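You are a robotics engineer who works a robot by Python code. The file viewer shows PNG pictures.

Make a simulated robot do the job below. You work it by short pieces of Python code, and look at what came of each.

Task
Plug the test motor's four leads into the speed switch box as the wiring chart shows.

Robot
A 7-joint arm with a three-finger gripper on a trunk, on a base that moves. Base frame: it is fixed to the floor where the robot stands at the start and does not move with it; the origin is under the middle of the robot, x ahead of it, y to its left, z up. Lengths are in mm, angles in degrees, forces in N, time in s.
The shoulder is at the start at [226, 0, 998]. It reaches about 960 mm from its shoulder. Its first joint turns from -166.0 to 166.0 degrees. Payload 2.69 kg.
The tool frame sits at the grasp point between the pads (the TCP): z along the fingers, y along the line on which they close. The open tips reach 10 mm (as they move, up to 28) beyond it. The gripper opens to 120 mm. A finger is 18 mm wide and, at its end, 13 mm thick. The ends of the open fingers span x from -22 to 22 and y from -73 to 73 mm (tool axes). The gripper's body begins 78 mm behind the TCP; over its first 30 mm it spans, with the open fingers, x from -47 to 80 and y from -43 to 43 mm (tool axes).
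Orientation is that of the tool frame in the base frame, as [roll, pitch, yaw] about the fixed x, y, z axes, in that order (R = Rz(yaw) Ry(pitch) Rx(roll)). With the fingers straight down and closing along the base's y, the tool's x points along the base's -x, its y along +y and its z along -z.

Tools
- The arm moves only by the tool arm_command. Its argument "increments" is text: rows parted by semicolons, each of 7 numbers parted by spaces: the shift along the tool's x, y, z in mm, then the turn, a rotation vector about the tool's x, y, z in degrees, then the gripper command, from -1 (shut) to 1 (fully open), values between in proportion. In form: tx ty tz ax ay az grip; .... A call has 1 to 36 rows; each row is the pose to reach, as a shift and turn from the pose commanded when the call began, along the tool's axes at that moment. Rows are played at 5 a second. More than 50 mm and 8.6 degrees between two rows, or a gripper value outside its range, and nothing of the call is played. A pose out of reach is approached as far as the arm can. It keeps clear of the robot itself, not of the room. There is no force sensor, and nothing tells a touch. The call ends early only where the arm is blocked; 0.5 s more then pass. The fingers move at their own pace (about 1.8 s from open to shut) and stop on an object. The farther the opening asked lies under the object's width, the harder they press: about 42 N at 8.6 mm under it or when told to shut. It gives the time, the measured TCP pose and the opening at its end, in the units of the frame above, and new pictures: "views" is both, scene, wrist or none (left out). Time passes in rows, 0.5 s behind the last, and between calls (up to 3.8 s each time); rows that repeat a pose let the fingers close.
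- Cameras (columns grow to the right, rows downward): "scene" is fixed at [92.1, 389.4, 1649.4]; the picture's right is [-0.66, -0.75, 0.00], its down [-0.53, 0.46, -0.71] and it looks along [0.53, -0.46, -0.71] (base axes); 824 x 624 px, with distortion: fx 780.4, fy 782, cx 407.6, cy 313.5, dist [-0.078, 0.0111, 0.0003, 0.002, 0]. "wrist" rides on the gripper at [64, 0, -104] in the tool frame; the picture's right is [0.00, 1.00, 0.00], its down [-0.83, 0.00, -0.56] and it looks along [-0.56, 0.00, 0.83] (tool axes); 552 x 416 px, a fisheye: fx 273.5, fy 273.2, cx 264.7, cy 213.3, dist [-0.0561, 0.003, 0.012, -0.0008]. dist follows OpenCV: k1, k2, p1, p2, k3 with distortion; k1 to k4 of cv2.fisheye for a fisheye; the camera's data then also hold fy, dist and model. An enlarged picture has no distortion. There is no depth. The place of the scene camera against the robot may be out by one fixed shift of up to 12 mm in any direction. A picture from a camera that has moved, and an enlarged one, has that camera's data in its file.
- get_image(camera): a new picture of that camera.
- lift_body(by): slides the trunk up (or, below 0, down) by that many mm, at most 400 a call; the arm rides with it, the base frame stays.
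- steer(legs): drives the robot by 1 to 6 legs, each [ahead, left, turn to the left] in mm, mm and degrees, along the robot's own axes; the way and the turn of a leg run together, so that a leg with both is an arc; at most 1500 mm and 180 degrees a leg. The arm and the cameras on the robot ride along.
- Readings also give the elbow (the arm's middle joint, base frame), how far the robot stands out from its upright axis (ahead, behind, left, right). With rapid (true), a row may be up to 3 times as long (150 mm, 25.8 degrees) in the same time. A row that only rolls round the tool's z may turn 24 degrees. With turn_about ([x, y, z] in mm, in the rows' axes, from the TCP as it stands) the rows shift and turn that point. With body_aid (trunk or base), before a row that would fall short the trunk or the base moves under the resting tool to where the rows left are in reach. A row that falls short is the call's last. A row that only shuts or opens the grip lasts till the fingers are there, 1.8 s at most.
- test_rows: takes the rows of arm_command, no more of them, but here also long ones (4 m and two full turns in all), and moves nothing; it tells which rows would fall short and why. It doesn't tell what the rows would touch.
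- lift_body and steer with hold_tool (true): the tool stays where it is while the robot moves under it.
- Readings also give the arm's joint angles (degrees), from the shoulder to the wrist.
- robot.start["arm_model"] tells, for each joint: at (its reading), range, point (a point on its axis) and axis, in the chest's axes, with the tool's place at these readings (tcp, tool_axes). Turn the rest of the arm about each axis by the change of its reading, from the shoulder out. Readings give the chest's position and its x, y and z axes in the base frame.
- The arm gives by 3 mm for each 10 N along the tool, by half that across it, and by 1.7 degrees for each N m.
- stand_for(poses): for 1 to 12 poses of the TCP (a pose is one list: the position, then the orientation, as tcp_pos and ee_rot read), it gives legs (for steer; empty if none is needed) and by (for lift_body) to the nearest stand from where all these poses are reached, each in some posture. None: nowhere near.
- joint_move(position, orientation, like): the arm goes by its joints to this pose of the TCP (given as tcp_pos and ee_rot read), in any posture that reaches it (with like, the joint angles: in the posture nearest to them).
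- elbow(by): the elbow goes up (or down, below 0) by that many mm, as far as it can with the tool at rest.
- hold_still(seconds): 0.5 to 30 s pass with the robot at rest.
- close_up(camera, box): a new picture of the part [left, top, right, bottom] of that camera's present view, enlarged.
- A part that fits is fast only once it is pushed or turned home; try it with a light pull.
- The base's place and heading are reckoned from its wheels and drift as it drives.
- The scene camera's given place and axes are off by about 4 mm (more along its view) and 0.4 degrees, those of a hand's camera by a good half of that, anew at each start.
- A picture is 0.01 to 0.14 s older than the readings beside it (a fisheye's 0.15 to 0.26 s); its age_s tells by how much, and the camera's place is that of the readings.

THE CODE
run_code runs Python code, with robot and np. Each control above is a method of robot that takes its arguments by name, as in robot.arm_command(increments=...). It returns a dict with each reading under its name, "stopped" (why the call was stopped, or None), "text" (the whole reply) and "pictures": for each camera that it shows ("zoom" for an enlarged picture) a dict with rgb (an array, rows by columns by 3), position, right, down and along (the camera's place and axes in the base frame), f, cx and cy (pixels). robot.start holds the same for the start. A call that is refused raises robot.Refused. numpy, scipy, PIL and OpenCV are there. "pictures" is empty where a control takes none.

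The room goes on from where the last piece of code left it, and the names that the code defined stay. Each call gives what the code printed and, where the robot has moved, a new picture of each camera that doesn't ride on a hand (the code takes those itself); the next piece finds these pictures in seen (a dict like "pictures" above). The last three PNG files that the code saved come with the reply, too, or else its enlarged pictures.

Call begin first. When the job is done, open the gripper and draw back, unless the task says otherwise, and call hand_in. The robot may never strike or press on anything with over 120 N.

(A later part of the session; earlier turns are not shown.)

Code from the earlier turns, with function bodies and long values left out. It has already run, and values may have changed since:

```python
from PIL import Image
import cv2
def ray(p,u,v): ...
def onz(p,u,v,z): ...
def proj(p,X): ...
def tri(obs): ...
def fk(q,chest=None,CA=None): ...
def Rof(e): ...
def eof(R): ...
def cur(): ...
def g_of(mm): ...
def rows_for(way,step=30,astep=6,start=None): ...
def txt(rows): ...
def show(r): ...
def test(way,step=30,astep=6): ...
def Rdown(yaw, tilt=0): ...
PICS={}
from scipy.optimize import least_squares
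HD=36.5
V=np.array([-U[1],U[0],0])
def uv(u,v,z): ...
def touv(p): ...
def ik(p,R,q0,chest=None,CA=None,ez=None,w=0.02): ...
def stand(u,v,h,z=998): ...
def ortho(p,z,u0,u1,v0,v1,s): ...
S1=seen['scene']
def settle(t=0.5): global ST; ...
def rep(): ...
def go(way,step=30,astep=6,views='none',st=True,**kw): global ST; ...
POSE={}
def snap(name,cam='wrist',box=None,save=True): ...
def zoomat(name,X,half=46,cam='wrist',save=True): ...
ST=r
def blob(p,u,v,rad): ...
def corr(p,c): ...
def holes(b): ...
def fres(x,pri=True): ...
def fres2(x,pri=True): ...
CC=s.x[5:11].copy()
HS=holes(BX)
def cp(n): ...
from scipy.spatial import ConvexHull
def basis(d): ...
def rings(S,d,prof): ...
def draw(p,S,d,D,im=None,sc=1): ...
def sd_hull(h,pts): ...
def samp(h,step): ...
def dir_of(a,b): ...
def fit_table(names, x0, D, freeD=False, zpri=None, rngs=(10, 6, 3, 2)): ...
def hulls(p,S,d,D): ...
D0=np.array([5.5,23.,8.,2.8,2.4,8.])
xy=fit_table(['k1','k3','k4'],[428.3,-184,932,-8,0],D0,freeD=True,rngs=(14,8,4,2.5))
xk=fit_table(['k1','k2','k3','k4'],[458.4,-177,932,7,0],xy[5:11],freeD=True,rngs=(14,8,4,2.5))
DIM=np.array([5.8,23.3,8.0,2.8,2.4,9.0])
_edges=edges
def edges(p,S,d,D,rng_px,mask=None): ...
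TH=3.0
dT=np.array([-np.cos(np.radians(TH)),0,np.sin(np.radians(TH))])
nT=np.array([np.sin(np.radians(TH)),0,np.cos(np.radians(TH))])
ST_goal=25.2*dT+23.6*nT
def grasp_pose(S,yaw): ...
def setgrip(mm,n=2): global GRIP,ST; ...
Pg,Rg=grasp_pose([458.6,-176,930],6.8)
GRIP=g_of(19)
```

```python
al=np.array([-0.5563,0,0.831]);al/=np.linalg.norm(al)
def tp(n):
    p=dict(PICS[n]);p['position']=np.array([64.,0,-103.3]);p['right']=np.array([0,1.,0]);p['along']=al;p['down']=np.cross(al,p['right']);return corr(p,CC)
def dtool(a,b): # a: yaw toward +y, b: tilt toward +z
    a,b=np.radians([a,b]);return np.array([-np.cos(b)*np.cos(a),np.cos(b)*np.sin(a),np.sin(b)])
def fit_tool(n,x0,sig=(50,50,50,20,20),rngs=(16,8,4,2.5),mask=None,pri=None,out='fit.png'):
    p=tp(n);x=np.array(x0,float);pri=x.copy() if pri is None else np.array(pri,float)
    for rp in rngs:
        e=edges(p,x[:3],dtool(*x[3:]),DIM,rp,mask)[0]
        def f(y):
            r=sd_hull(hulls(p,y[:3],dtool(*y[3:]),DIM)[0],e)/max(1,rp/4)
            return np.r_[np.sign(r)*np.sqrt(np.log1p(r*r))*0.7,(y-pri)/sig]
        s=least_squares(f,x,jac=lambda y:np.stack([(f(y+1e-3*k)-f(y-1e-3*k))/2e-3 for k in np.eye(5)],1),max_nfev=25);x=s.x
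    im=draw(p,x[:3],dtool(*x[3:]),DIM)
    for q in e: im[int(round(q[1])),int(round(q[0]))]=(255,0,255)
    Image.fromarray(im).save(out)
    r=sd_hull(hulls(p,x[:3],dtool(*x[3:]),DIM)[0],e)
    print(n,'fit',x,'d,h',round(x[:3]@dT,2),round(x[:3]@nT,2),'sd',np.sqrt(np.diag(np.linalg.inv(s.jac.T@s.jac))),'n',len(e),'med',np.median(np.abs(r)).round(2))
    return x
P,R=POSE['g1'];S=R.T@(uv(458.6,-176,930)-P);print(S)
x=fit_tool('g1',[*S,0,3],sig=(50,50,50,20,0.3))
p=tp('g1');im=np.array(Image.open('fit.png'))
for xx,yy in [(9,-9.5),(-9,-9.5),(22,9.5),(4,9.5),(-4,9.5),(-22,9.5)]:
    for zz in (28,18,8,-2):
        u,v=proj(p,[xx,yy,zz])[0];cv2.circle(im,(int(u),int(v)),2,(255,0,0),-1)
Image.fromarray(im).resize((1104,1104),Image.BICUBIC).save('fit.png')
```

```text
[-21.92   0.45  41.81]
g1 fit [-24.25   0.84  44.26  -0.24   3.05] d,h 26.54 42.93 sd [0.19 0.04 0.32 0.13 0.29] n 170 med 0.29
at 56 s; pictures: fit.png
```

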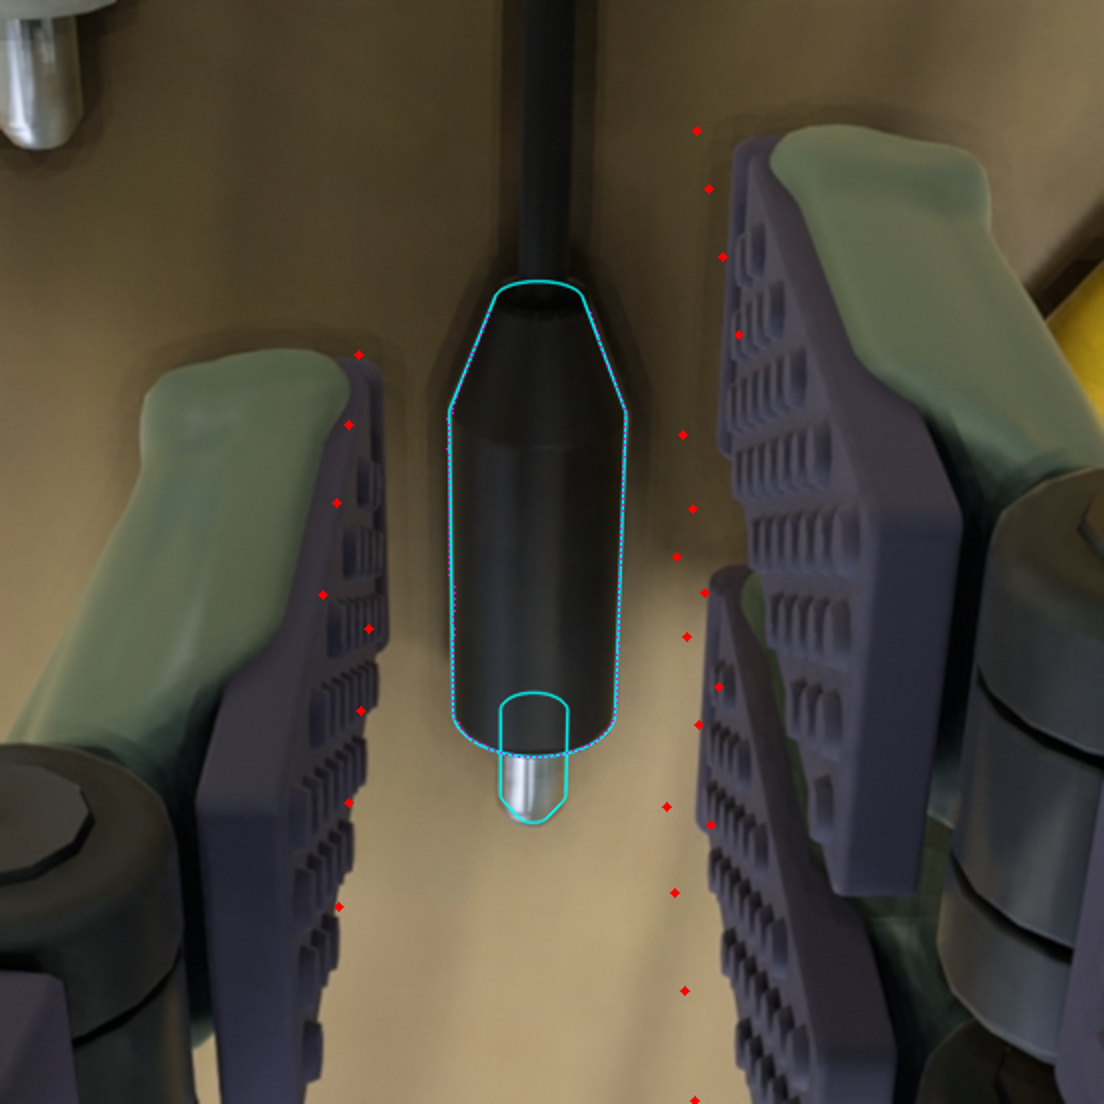

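```python
Y0=1.6
def inc(dp=(0,0,0),rv=(0,0,0),n=1,frame='world',st=True,verbose=False,about=None):
    global ST
    P,R=cur();dp=np.array(dp,float);rv=np.array(rv,float)
    if frame=='world':  # u,v,z components
        dp=R.T@uv(*dp);rv=R.T@uv(*rv)
    rows=[list(dp*k/n)+list(rv*k/n)+[GRIP] for k in range(1,n+1)]
    kw={} if about is None else dict(turn_about=[float(a) for a in about])
    r=robot.arm_command(increments=txt(rows),views='none',**kw);ST=r
    if r['stopped']: print('STOPPED',r['text'])
    if st: settle()
    if verbose: rep()
    return r
GB=[205,140,325,260]
inc(dp=np.array([0,-0.7,0])+0.5*dT+12*nT,n=3,frame='tool',verbose=True)
x[:3]-=np.array([0,-0.7,0])+0.5*dT+12*nT
snap('g2',box=GB,save=False);x=fit_tool('g2',x,sig=(50,50,50,20,0.3),rngs=(8,4,2.5))
for k in range(3):
    inc(dp=2*nT,frame='tool',verbose=True);x[:3]-=2*nT;x[4]=3
    snap('g2',box=GB,save=False);x=fit_tool('g2',x,sig=(50,50,50,20,0.3),rngs=(8,4,2.5))
snap('g1s',cam='scene',box=[290,400,430,520])
```

```text
tcp uv [ 462.13 -200.76  956.6 ] rot [179.7, 3.0, -46.5] open 18.9 q [28.4, 103.4, -79.3, 85.4, 105.7, -100.9, -73.1] elbow [ 126.76 -321.95 1113.1 ] chest [-130.4, -47.6, 1022.4] None
g2 fit [-23.57   0.74  30.18  -0.89   3.01] d,h 25.12 28.9 sd [0.17 0.03 0.26 0.11 0.29] n 185 med 0.51
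tcp uv [ 462.39 -201.58  954.8 ] rot [179.7, 3.0, -46.5] open 18.9 q [28.4, 103.3, -79.4, 85.5, 105.6, -100.8, -73.0] elbow [ 127.17 -319.89 1110.8 ] chest [-130.4, -47.6, 1022.4] None
g2 fit [-22.52   0.65  26.6   -0.75   3.02] d,h 23.88 25.39 sd [0.15 0.04 0.23 0.11 0.29] n 186 med 0.25
tcp uv [ 460.47 -201.15  952.8 ] rot [179.7, 3.0, -46.5] open 18.9 q [28.6, 103.1, -79.4, 85.9, 105.5, -100.7, -72.9] elbow [ 130.62 -321.44 1112.4 ] chest [-130.4, -47.6, 1022.4] None
g2 fit [-23.89  -0.17  26.52  -0.93   2.85] d,h 25.24 25.23 sd [0.16 0.03 0.24 0.1  0.29] n 184 med 0.42
tcp uv [ 461.66 -200.54  952.  ] rot [179.7, 3.0, -46.5] open 18.9 q [28.6, 103.0, -79.5, 86.0, 105.4, -100.6, -72.9] elbow [ 127.89 -319.92 1107.3 ] chest [-130.4, -47.6, 1022.4] None
g2 fit [-23.67  -0.14  24.86  -0.1    2.96] d,h 24.94 23.59 sd [0.16 0.03 0.23 0.11 0.28] n 182 med 0.24
at 60 s; pictures: scene, fit.png, g1s.png
```

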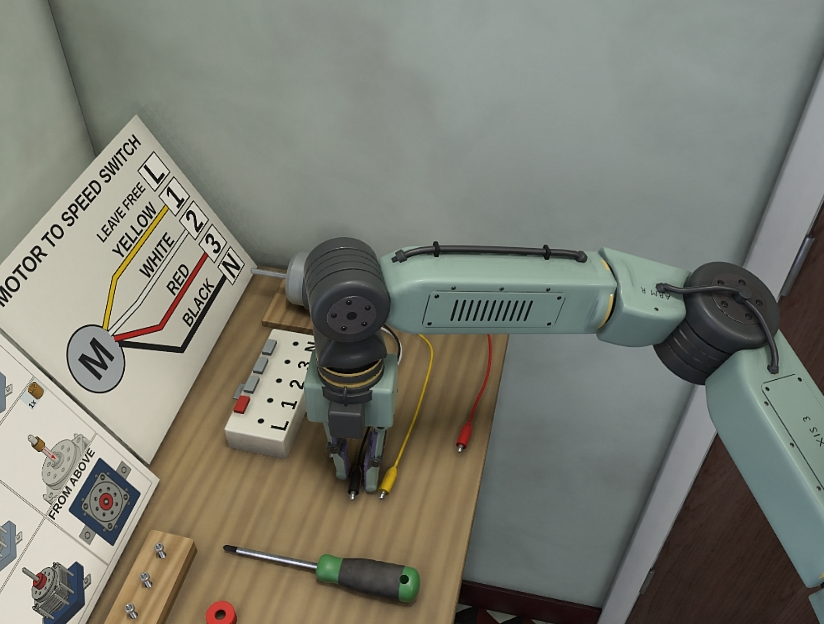

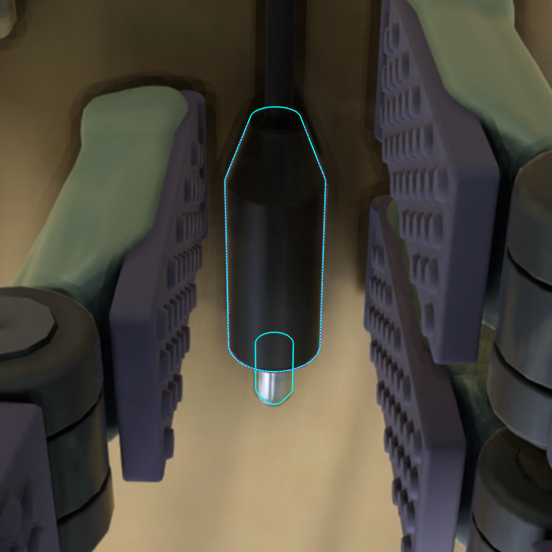

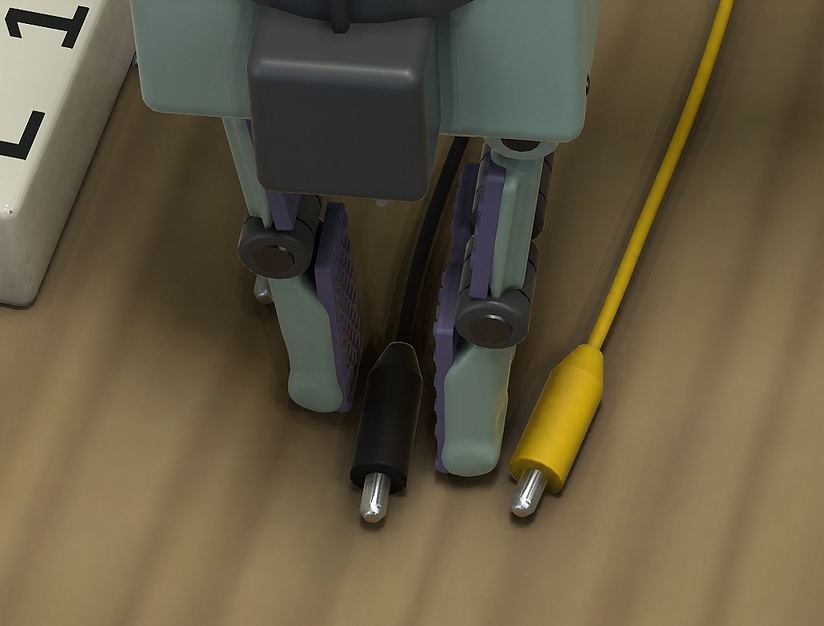

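```python
def tmatch(a,b,box,m=40):
    x0,y0,x1,y1=box;A=a[y0:y1,x0:x1].astype(np.float32)
    X0,Y0_=max(0,x0-m),max(0,y0-m);B=b[Y0_:y1+m,X0:x1+m].astype(np.float32)
    r=cv2.matchTemplate(B,A,cv2.TM_CCOEFF_NORMED);j,i=np.unravel_index(r.argmax(),r.shape)
    f=lambda l,c,h:0.5*(l-h)/(l-2*c+h)
    try: return np.array([i+f(*r[j,i-1:i+2])+X0-x0,j+f(*r[j-1:j+2,i])+Y0_-y0])
    except Exception: return np.array([i+X0-x0,j+Y0_-y0])
sref=PICS['g1s'];wref=PICS['g2'];P,R=cur()
def track():
    s=snap('g1s_',cam='scene',box=[290,400,430,520],save=False);w=snap('g2_',box=GB,save=False)
    ds=tmatch(sref['rgb'],s['rgb'],(445,275,535,355));dw=tmatch(wref['rgb'],w['rgb'],(222,320,330,415))
    F=P+R@[-22,15,-10];St=x[:3];pw=tp('g2')
    J=np.vstack([np.stack([proj(sref,F+uv(*e))[0]-proj(sref,F)[0] for e in np.eye(3)],1),np.stack([proj(pw,St-R.T@uv(*e))[0]-proj(pw,St)[0] for e in np.eye(3)],1)])
    d=np.linalg.lstsq(J,np.r_[ds,dw],rcond=None)[0];print('moved uvz',d,'px',ds,dw);return d
inc(dp=np.array([0,-1.6,0])-1.0*dT,frame='tool',verbose=True);track()
for k in range(3):
    inc(dp=1.2*nT,frame='tool',verbose=True);track()
Image.fromarray(PICS['g1s_']['rgb']).save('a.png');Image.fromarray(PICS['g2_']['rgb']).save('b.png')
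```

```text
tcp uv [ 461.88 -200.08  950.5 ] rot [179.7, 3.0, -46.5] open 18.9 q [28.4, 102.8, -79.6, 85.8, 105.2, -100.5, -72.9] elbow [ 129.65 -324.09 1110.5 ] chest [-130.4, -47.6, 1022.4] None
moved uvz [ 1.47  0.32 -1.42] px [-7.3  4. ] [11.84  5.78]
tcp uv [ 462.59 -198.62  949.5 ] rot [179.7, 3.0, -46.5] open 18.9 q [28.4, 102.7, -79.7, 85.9, 105.1, -100.4, -72.9] elbow [ 129.65 -324.09 1110.5 ] chest [-130.4, -47.6, 1022.4] None
moved uvz [ 1.43  0.31 -2.49] px [-7.12  6.99] [11.44 10.89]
tcp uv [ 462.71 -201.32  948.9 ] rot [179.5, 2.8, -46.5] open 18.9 q [28.2, 102.7, -79.8, 85.5, 105.0, -100.5, -73.0] elbow [ 128.37 -319.78 1106.9 ] chest [-130.5, -47.7, 1022.5] None
moved uvz [ 2.45 -0.28 -2.86] px [-11.42   4.69] [18.66 17.08]
tcp uv [ 462.63 -201.26  948.9 ] rot [179.5, 2.8, -46.5] open 18.9 q [28.2, 102.7, -79.8, 85.6, 105.0, -100.5, -73.0] elbow [ 128.37 -319.78 1106.9 ] chest [-130.5, -47.7, 1022.5] None
moved uvz [ 2.39 -0.27 -2.95] px [-11.2    5.02] [18.17 17.39]
at 64 s; pictures: scene, a.png, b.png
```

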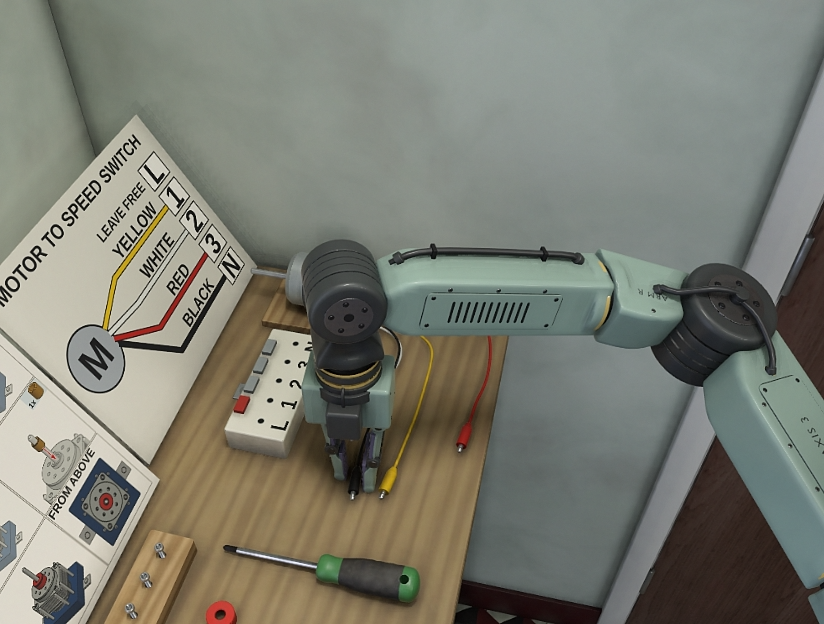

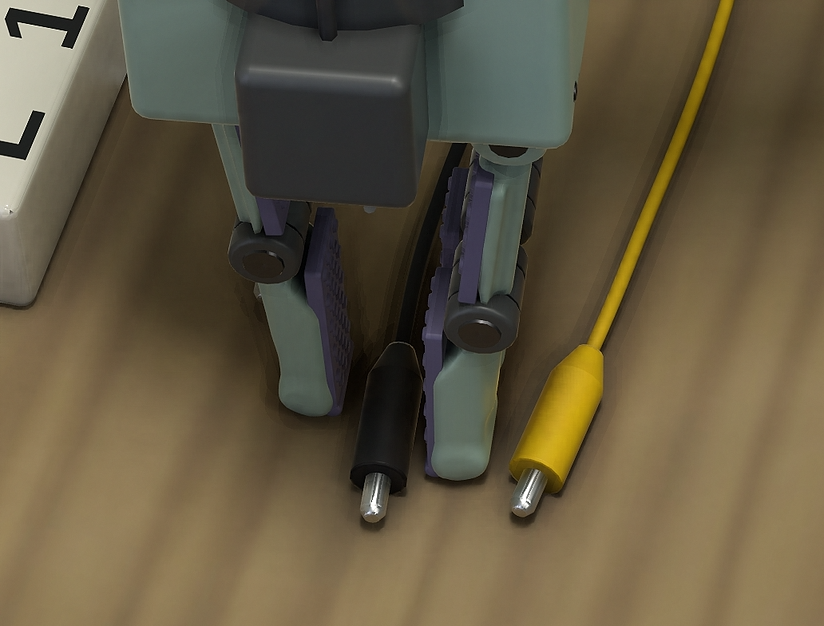

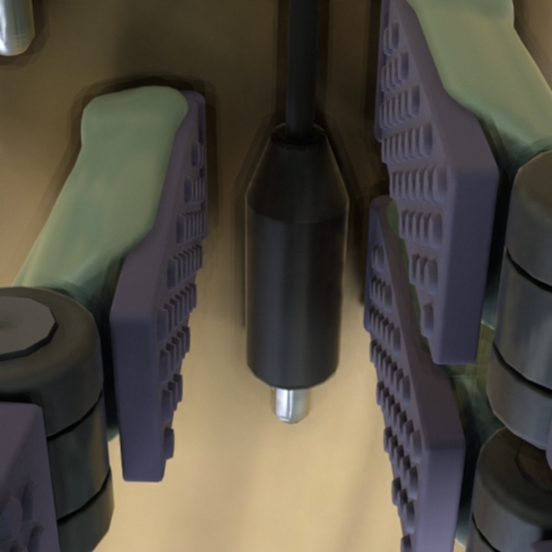

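```python
inc(dp=-2.4*nT+np.array([0,0.6,0])-0.6*dT,frame='tool',verbose=True);d=track()
xx=x.copy();xx[:3]-=R.T@uv(*d);xx[4]=3
xx=fit_tool('g2_',xx,sig=(50,50,50,20,0.3),rngs=(6,4,2.5))
print('tracked',(x[:3]-R.T@uv(*d)))
```

```text
tcp uv [ 463.96 -200.63  948.9 ] rot [179.8, 2.9, -46.5] open 18.9 q [28.5, 102.7, -79.7, 85.8, 105.0, -100.5, -73.0] elbow [ 127.95 -323.2  1107.9 ] chest [-130.4, -47.7, 1022.4] None
moved uvz [ 1.34 -0.54 -2.74] px [-5.64  4.26] [ 9.84 17.34]
g2_ fit [-23.64   1.    21.16  -0.6    2.9 ] d,h 24.71 19.89 sd [0.16 0.03 0.23 0.11 0.28] n 189 med 0.32
tracked [-24.52   1.14  22.17]
at 65 s; pictures: scene, fit.png
```

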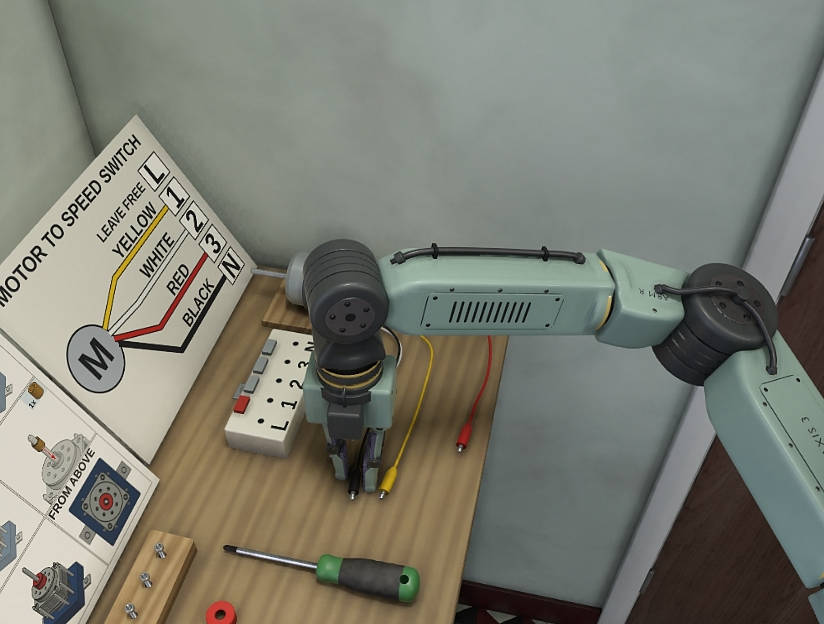

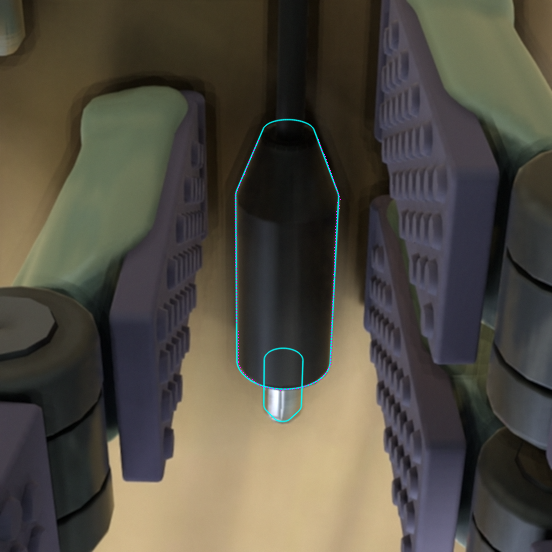

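```python
setgrip(8,3);snap('h1',box=GB)
setgrip(None,3);snap('h2',box=GB);snap('h2s',cam='scene',box=[290,400,430,520])
```

```text
tcp uv [ 464.02 -200.55  948.9 ] rot [179.8, 2.9, -46.5] open 11.8 q [28.5, 102.7, -79.6, 85.9, 105.0, -100.5, -73.0] elbow [ 127.95 -323.2  1107.9 ] chest [-130.4, -47.6, 1022.4] None
tcp uv [ 464.02 -200.55  948.9 ] rot [179.8, 2.9, -46.5] open 11.8 q [28.5, 102.7, -79.6, 85.9, 105.0, -100.5, -73.0] elbow [ 127.95 -323.2  1107.9 ] chest [-130.4, -47.6, 1022.4] None
at 68 s; pictures: scene, h1.png, h2.png, h2s.png
```

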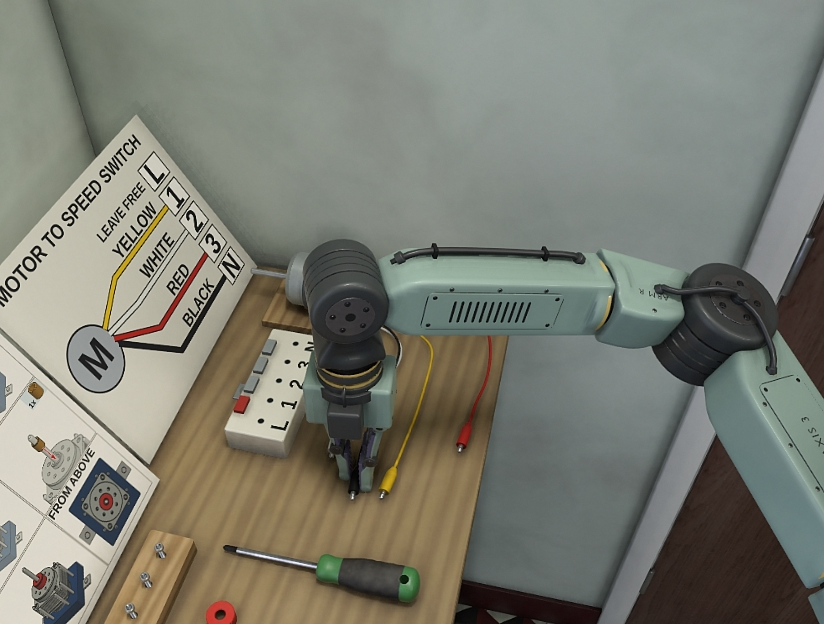

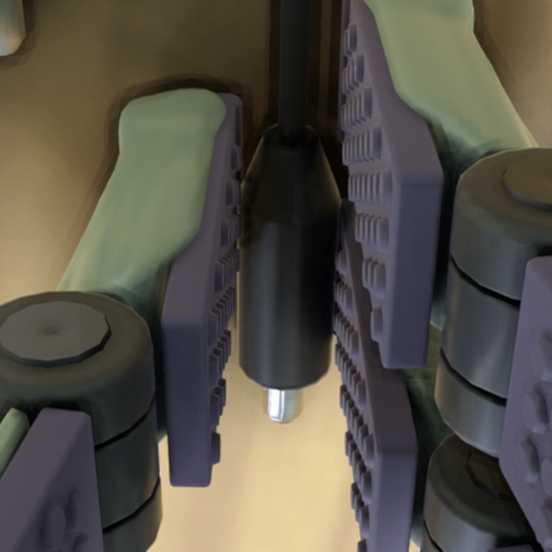

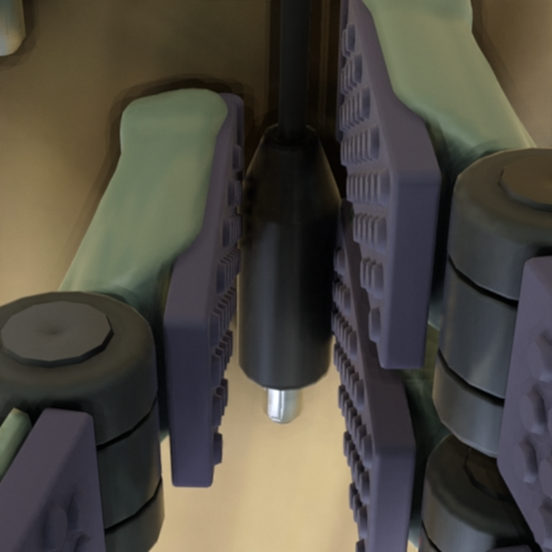

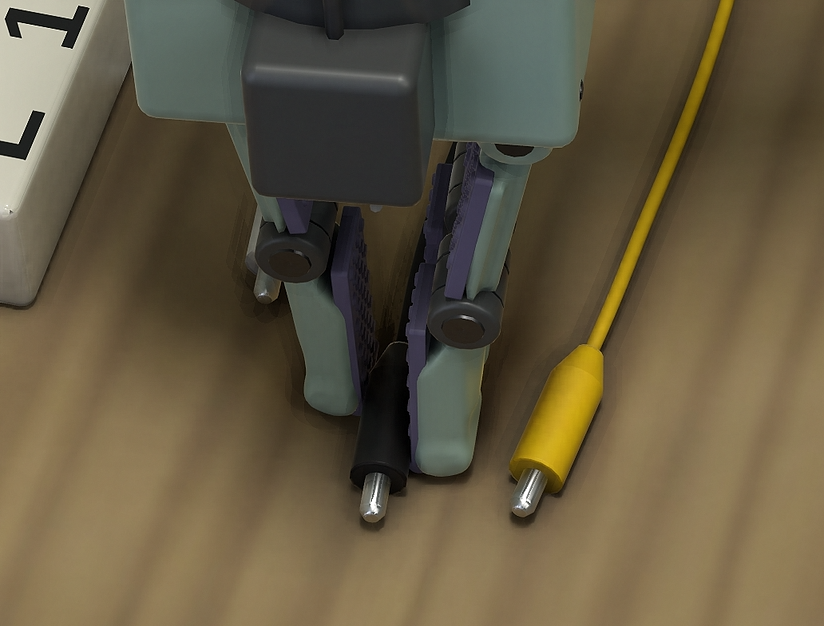

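```python
SH=np.array([-24.0,1.4,21.7])
def at(S,R): return (uv(*S)-R@SH,R)
P,R=cur()
go([(P+uv(0,-4,25),R)],step=12)
snap('h3',box=GB)
go([at((475,-215,985),Rdown(HD+110,-10)),at((505,-260,1000),Rdown(HD+140,-45))],step=20,astep=5)
snap('h4')
```

```text
tcp uv [ 463.2  -206.53  973.4 ] rot [179.8, 2.9, -46.5] open 11.8 q [28.1, 104.9, -78.6, 83.5, 106.8, -102.2, -74.3] elbow [ 129.82 -316.13 1123.5 ] chest [-130.4, -47.6, 1022.5] None
tcp uv [ 507.65 -259.95 1033.7 ] rot [180.0, -45.1, -3.7] open 11.8 q [38.2, 109.5, -77.3, 107.1, 68.6, -84.4, -103.8] elbow [  72.13 -335.26 1150.7 ] chest [-130.4, -47.6, 1022.3] None
at 73 s; pictures: scene, h3.png, h4.png
```

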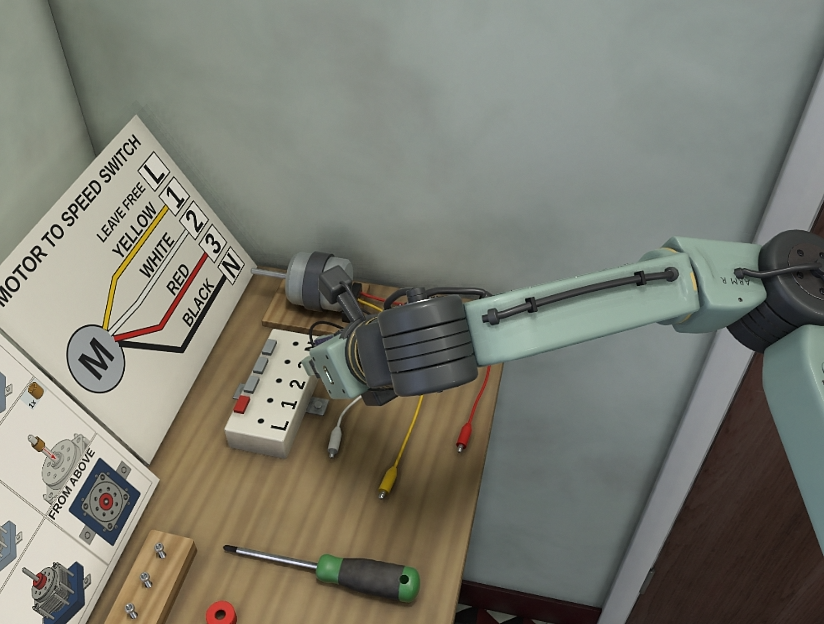

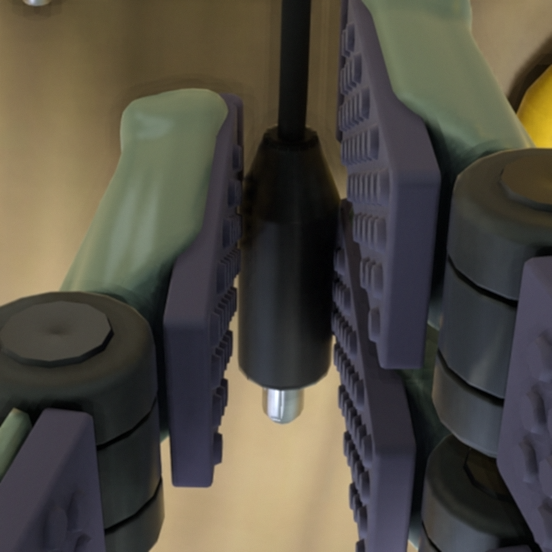

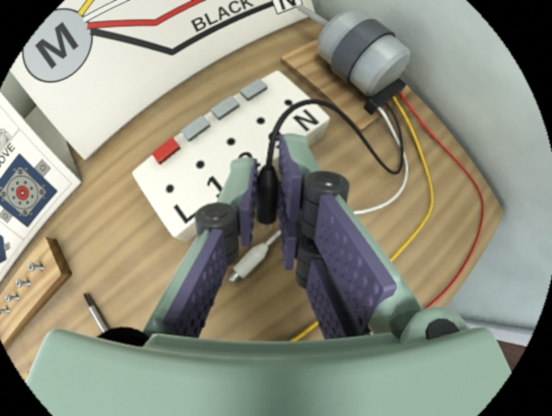

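```python
RI=Rdown(HD+180,TH-90)
go([at((530,-300,1000),Rdown(HD+165,-70)),at((560,-335,997),RI)],step=20,astep=5)
snap('i1');snap('i1z',box=GB);zoomat('i1s',HS[4]+[0,0,25],70,cam='scene')
```

```text
tcp uv [ 539.29 -334.37 1021.3 ] rot [-178.0, -87.2, 34.5] open 11.8 q [59.4, 84.0, -84.2, 109.2, 33.8, -16.7, -128.0] elbow [ -50.36 -380.59  989.8 ] chest [-130.4, -47.6, 1022.3] None
at 77 s; pictures: scene, i1.png, i1z.png, i1s.png
```

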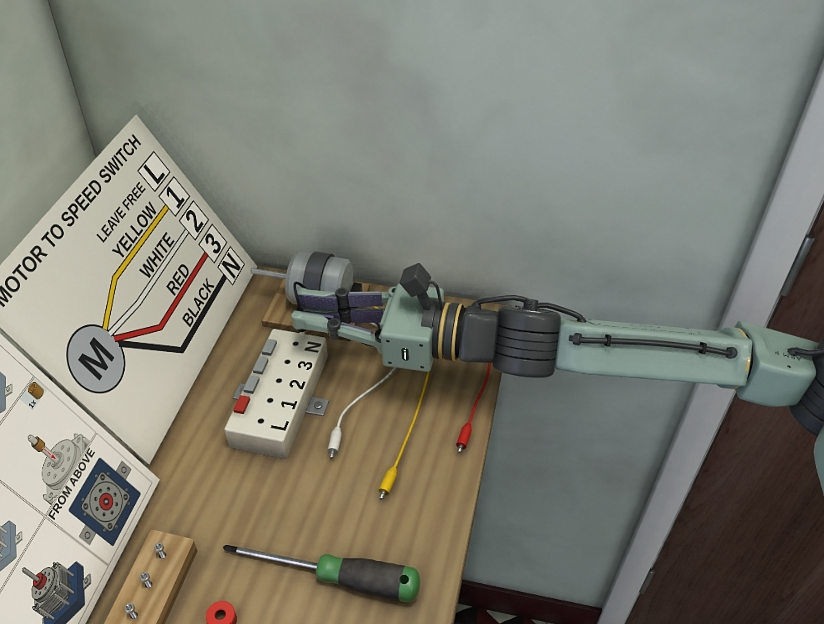

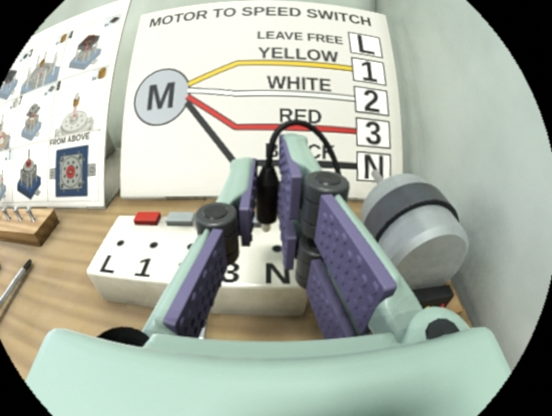

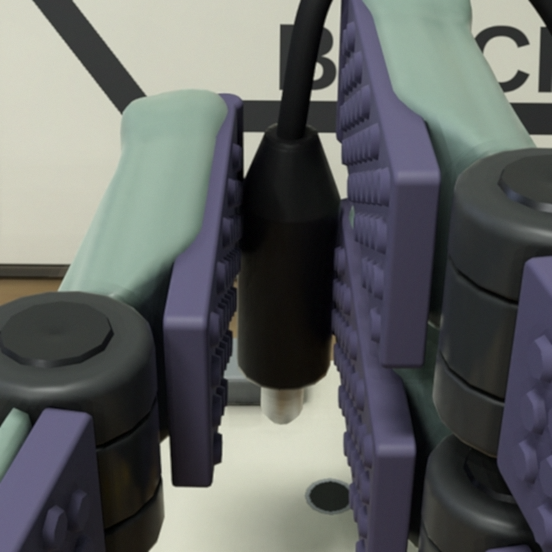

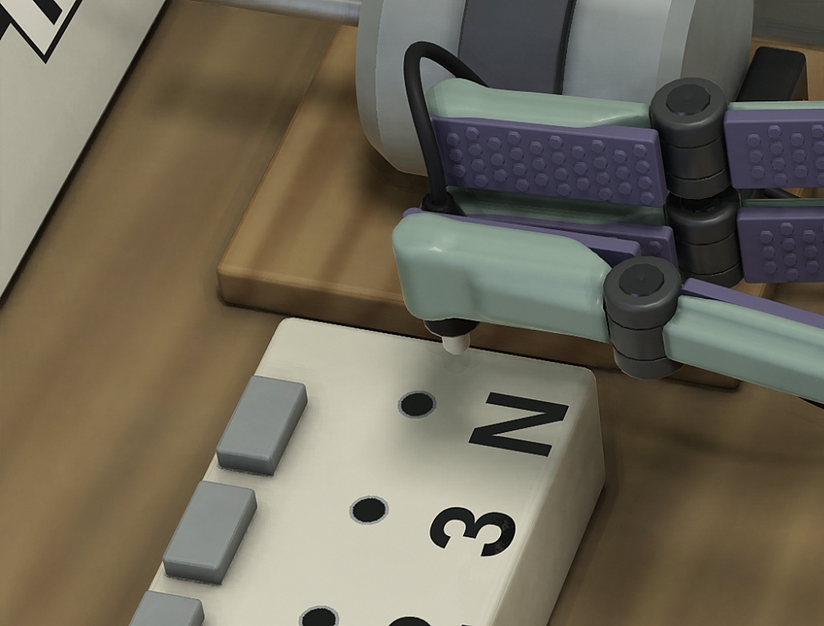

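```python
def pin_bottom(p,S,d):
    h=hulls(p,S,d,DIM)[1];a=proj(p,S+d*9)[0]-proj(p,S)[0];a/=np.linalg.norm(a)
    t=proj(p,S+d*DIM[5])[0];return t+a*((h-t)@a).max()
def offset(wn,sn,hw,hs,ps,xt):
    # xt: plug in tool frame; hw,hs: hole pixels; ps: pin bottom pixel in scene
    pw=tp(wn);pS=PICS[sn];P,R=POSE[wn];dt=dtool(*xt[3:]);tip=xt[:3]+DIM[5]*dt
    Hs=onz(pS,*hs,957.)
    def f(D):
        Dw=uv(*D);r1=(proj(pw,tip-R.T@Dw)[0]-hw)/(pw['f']/170)
        r2=(pin_bottom(pS,Hs+Dw-R@dt*DIM[5],R@dt)-ps)/(pS['f']/940)
        return np.r_[r1,r2]
    s=least_squares(f,[0,0,10.],diff_step=None,jac=lambda y:np.stack([(f(y+1e-2*k)-f(y-1e-2*k))/2e-2 for k in np.eye(3)],1))
    print('pin - hole (u,v,z)',s.x,'res',s.fun,'axis',touv(R@dt)*57.3);return s.x
def bigcrop(n,c,half=60,sc=4):
    im=PICS[n]['rgb'];x0,y0=int(c[0])-half,int(c[1])-half
    im=cv2.resize(cv2.copyMakeBorder(im,200,200,200,200,0)[y0+200:y0+200+2*half,x0+200:x0+200+2*half],None,fx=sc,fy=sc,interpolation=cv2.INTER_CUBIC)
    for t in range((x0//10+1)*10,x0+2*half,10):
        X=int((t-x0+.5)*sc);cv2.line(im,(X,0),(X,6),(255,0,0),1)
        if t%20==0: cv2.putText(im,str(t),(X-14,20),0,.42,(255,0,0),1)
    for t in range((y0//10+1)*10,y0+2*half,10):
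        Y=int((t-y0+.5)*sc);cv2.line(im,(0,Y),(6,Y),(255,0,0),1)
        if t%20==0: cv2.putText(im,str(t),(8,Y+4),0,.42,(255,0,0),1)
    return im
mk=lambda P,k:(P[:,1]<185)|(P[:,1]>345)
xt=fit_tool('i1z',[-24,1.4,21.7,0,3],sig=(50,50,0.5,5,0.3),rngs=(6,4,2.5),mask=mk)
hs=blob(PICS['i1s'],416,404,17);print(hs)
D=offset('i1z','i1s',np.array([330,496.]),np.array(hs[:2]),np.array([456,355.]),xt)
```

```text
i1z fit [-24.01   1.06  21.62  -1.07   2.99] d,h 25.11 20.33 sd [0.17 0.04 0.24 0.12 0.29] n 83 med 0.21
None
Traceback (most recent call last):
  File "code36", line 28, in <module>
    D=offset('i1z','i1s',np.array([330,496.]),np.array(hs[:2]),np.array([456,355.]),xt)
                                                       ~~^^^^
TypeError: 'NoneType' object is not subscriptable
at 77 s; pictures: fit.png
```

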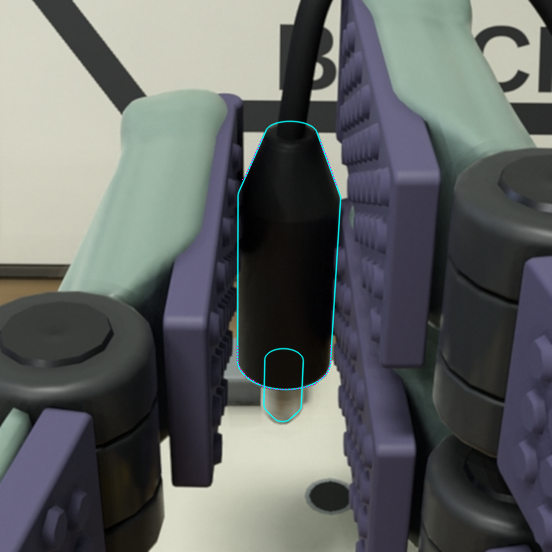

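```python
xt[3]=-0.4
D=offset('i1z','i1s',np.array([330,496.]),np.array([416.5,404]),np.array([456,355.]),xt)
inc(dp=np.array([-D[0],-D[1],0]),n=2,verbose=True)
inc(dp=np.array([0,0,7-D[2]]),n=3,verbose=True)
SB={}
def sbox(i):
    u,v=proj(S1,HS[i]+[0,0,12])[0];return [u-68,v-52,u+68,v+52]
def look(i,tag='j'):
    w=snap(tag+'w',box=[222,175,314,267],save=False);s=snap(tag+'s',cam='scene',box=sbox(i),save=False)
    a=proj(tp(tag+'w'),xt[:3]+10*dtool(*xt[3:]))[0];b=proj(s,HSS[i])[0]
    Image.fromarray(np.hstack([bigcrop(tag+'w',a,70),bigcrop(tag+'s',b+[0,-15],70)])).save('look.png')
    Image.fromarray(s['rgb']).save('looks.png')
HSS=np.array([onz(PICS['i1s'],416.5,404,957)+V*30*(4-i) for i in range(5)])
look(4)
```

```text
pin - hole (u,v,z) [-13.5    7.5   27.05] res [ 0.1  -0.18 -0.09 -0.17] axis [  0.19   0.5  -57.3 ]
tcp uv [ 553.51 -341.03 1020.1 ] rot [-178.0, -87.1, 34.3] open 11.8 q [57.4, 85.1, -84.6, 106.0, 34.3, -15.3, -127.9] elbow [ -41.25 -379.87  996.  ] chest [-130.4, -47.6, 1022.3] None
tcp uv [ 552.45 -340.62 1001.5 ] rot [-178.1, -87.1, 34.6] open 11.8 q [57.5, 82.3, -85.5, 106.0, 31.9, -15.0, -128.4] elbow [ -38.01 -379.03  976.6 ] chest [-130.4, -47.6, 1022.3] None
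at 79 s; pictures: scene, look.png, looks.png
```

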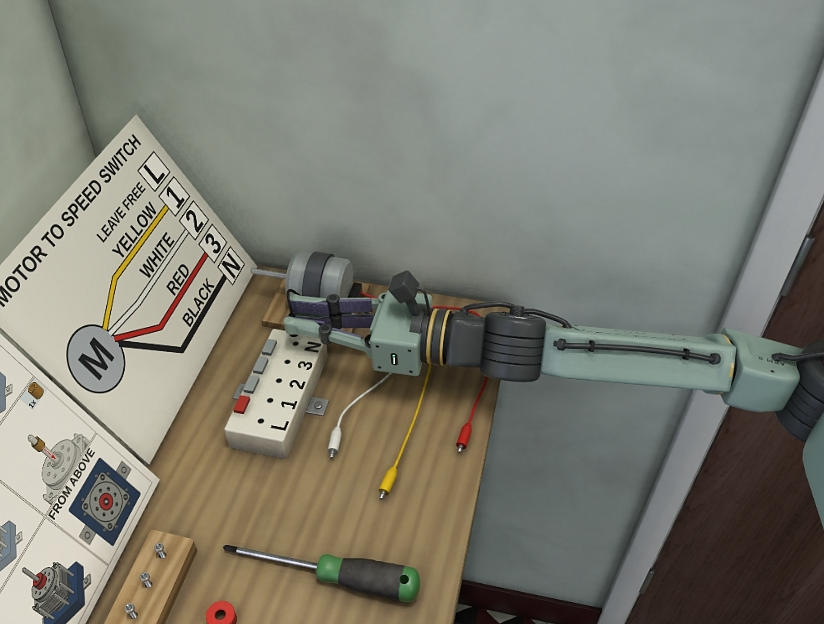

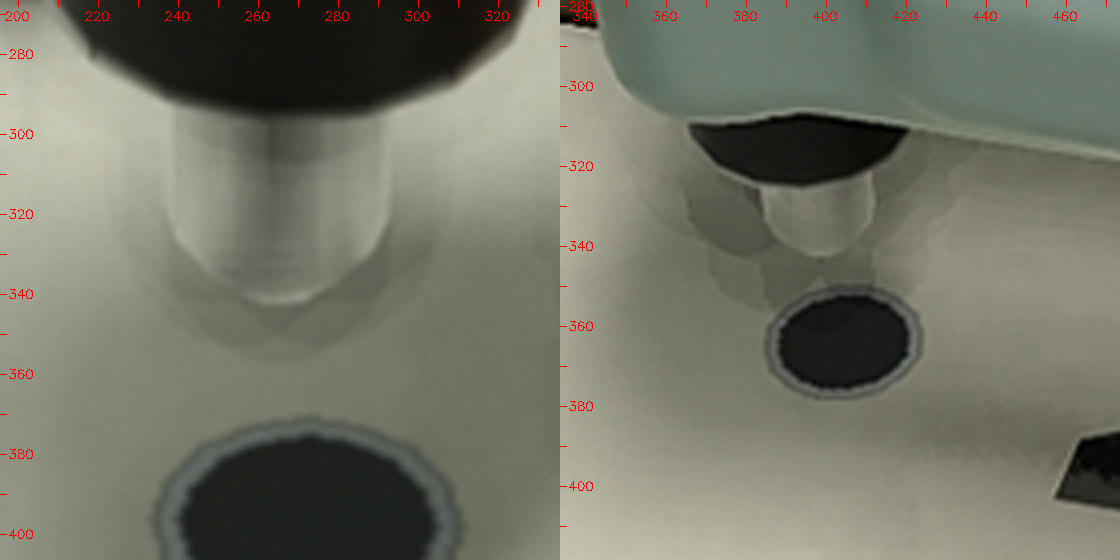

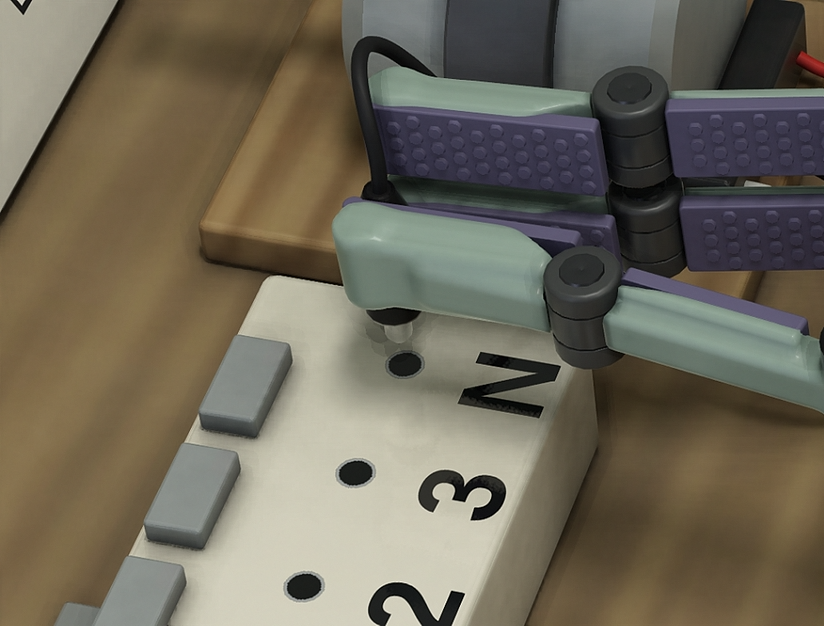

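```python
DIM[4]=2.5
print(pin_bottom(tp('jw'),xt[:3],dtool(*xt[3:])))
D=offset('jw','js',np.array([272.5,397.5]),np.array([404.5,364]),np.array([398.7,342.7]),xt)
inc(dp=np.array([-D[0],-D[1],3.0-D[2]]),n=2,verbose=True)
look(4)
```

```text
[266.48 338.42]
pin - hole (u,v,z) [0.28 0.68 8.42] res [ 0.06 -0.1  -0.06 -0.11] axis [  0.09   0.5  -57.3 ]
tcp uv [ 552.1 -342.1  998.1] rot [-177.9, -87.1, 34.3] open 11.8 q [57.7, 81.7, -85.8, 106.1, 31.4, -14.8, -128.5] elbow [ -42.16 -378.58  971.5 ] chest [-130.4, -47.6, 1022.3] None
at 81 s; pictures: scene, look.png, looks.png
```

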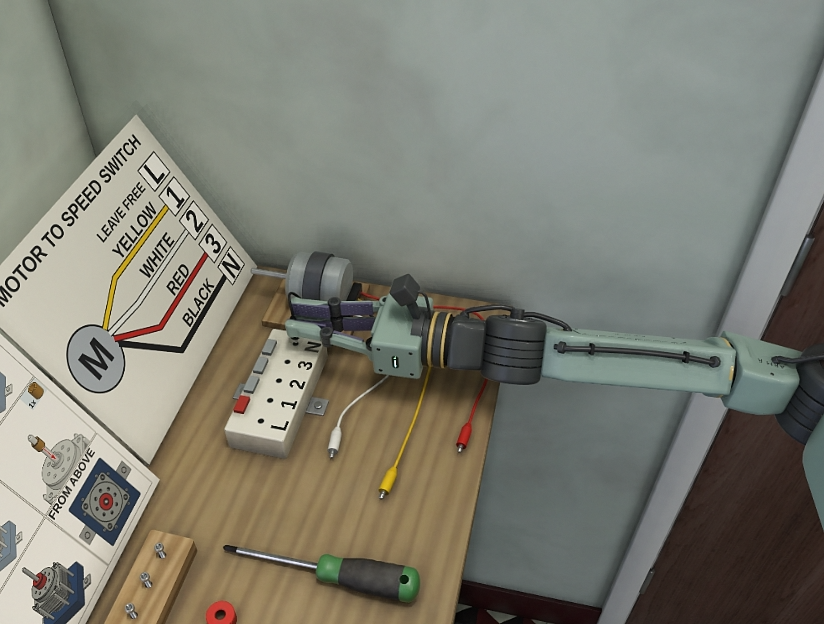

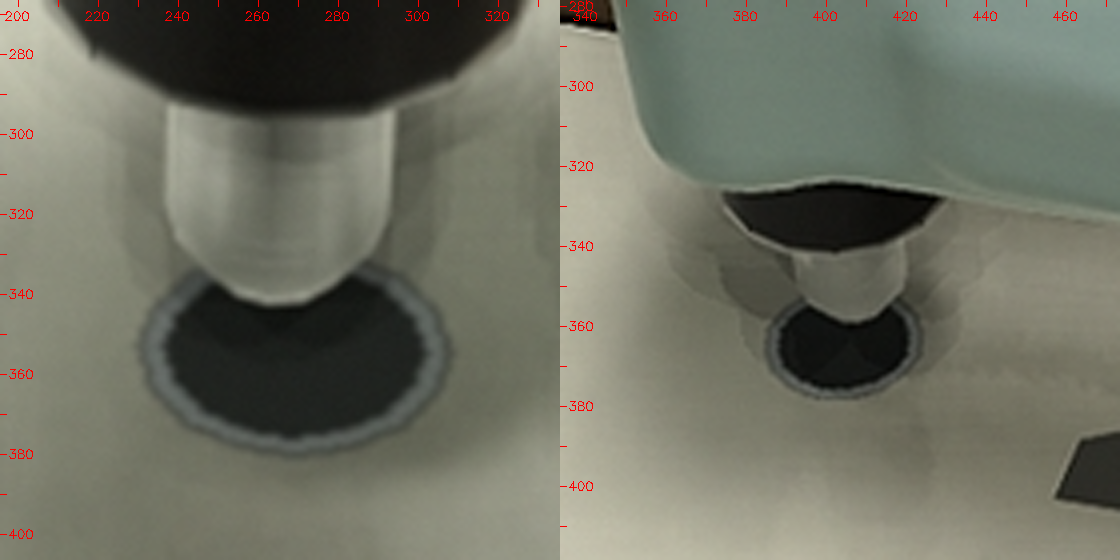

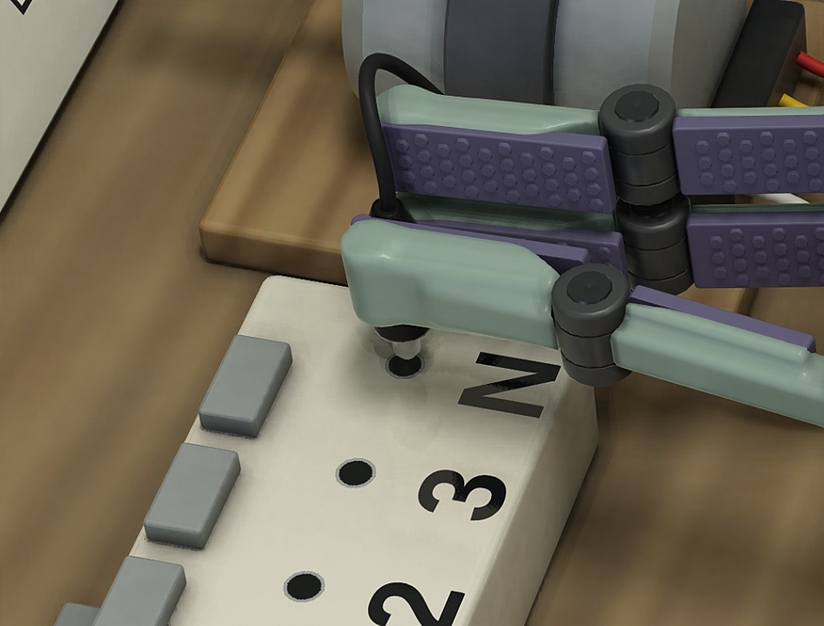

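```python
def off2(hw,pw_,hs,ps,tag='j'):
    m=pin_bottom(tp(tag+'w'),xt[:3],dtool(*xt[3:]))
    return offset(tag+'w',tag+'s',np.array(hw)-(np.array(pw_)-m),np.array(hs,float),np.array(ps,float),xt)
D=off2((269.3,354.5),(265.5,342.7),(404.5,364),(406.7,359.3))
inc(dp=np.array([-D[0],-D[1],0]),verbose=True)
inc(dp=np.array([0,0,-D[2]-2.5]),n=3,verbose=True)
look(4)
```

```text
pin - hole (u,v,z) [-0.82  0.37  3.3 ] res [-0.01  0.01  0.01  0.01] axis [  0.09   0.51 -57.3 ]
tcp uv [ 553.15 -341.02  996.1 ] rot [-178.0, -87.1, 34.3] open 11.8 q [57.7, 81.6, -85.8, 106.1, 31.3, -14.8, -128.5] elbow [ -41.62 -377.86  970.8 ] chest [-130.4, -47.6, 1022.3] None
tcp uv [ 554.6  -342.09  992.4 ] rot [-178.8, -87.2, 35.3] open 11.8 q [57.5, 81.1, -86.0, 105.8, 30.8, -14.6, -128.6] elbow [ -38.   -378.17  970.6 ] chest [-130.4, -47.7, 1022.3] None
at 83 s; pictures: scene, look.png, looks.png
```

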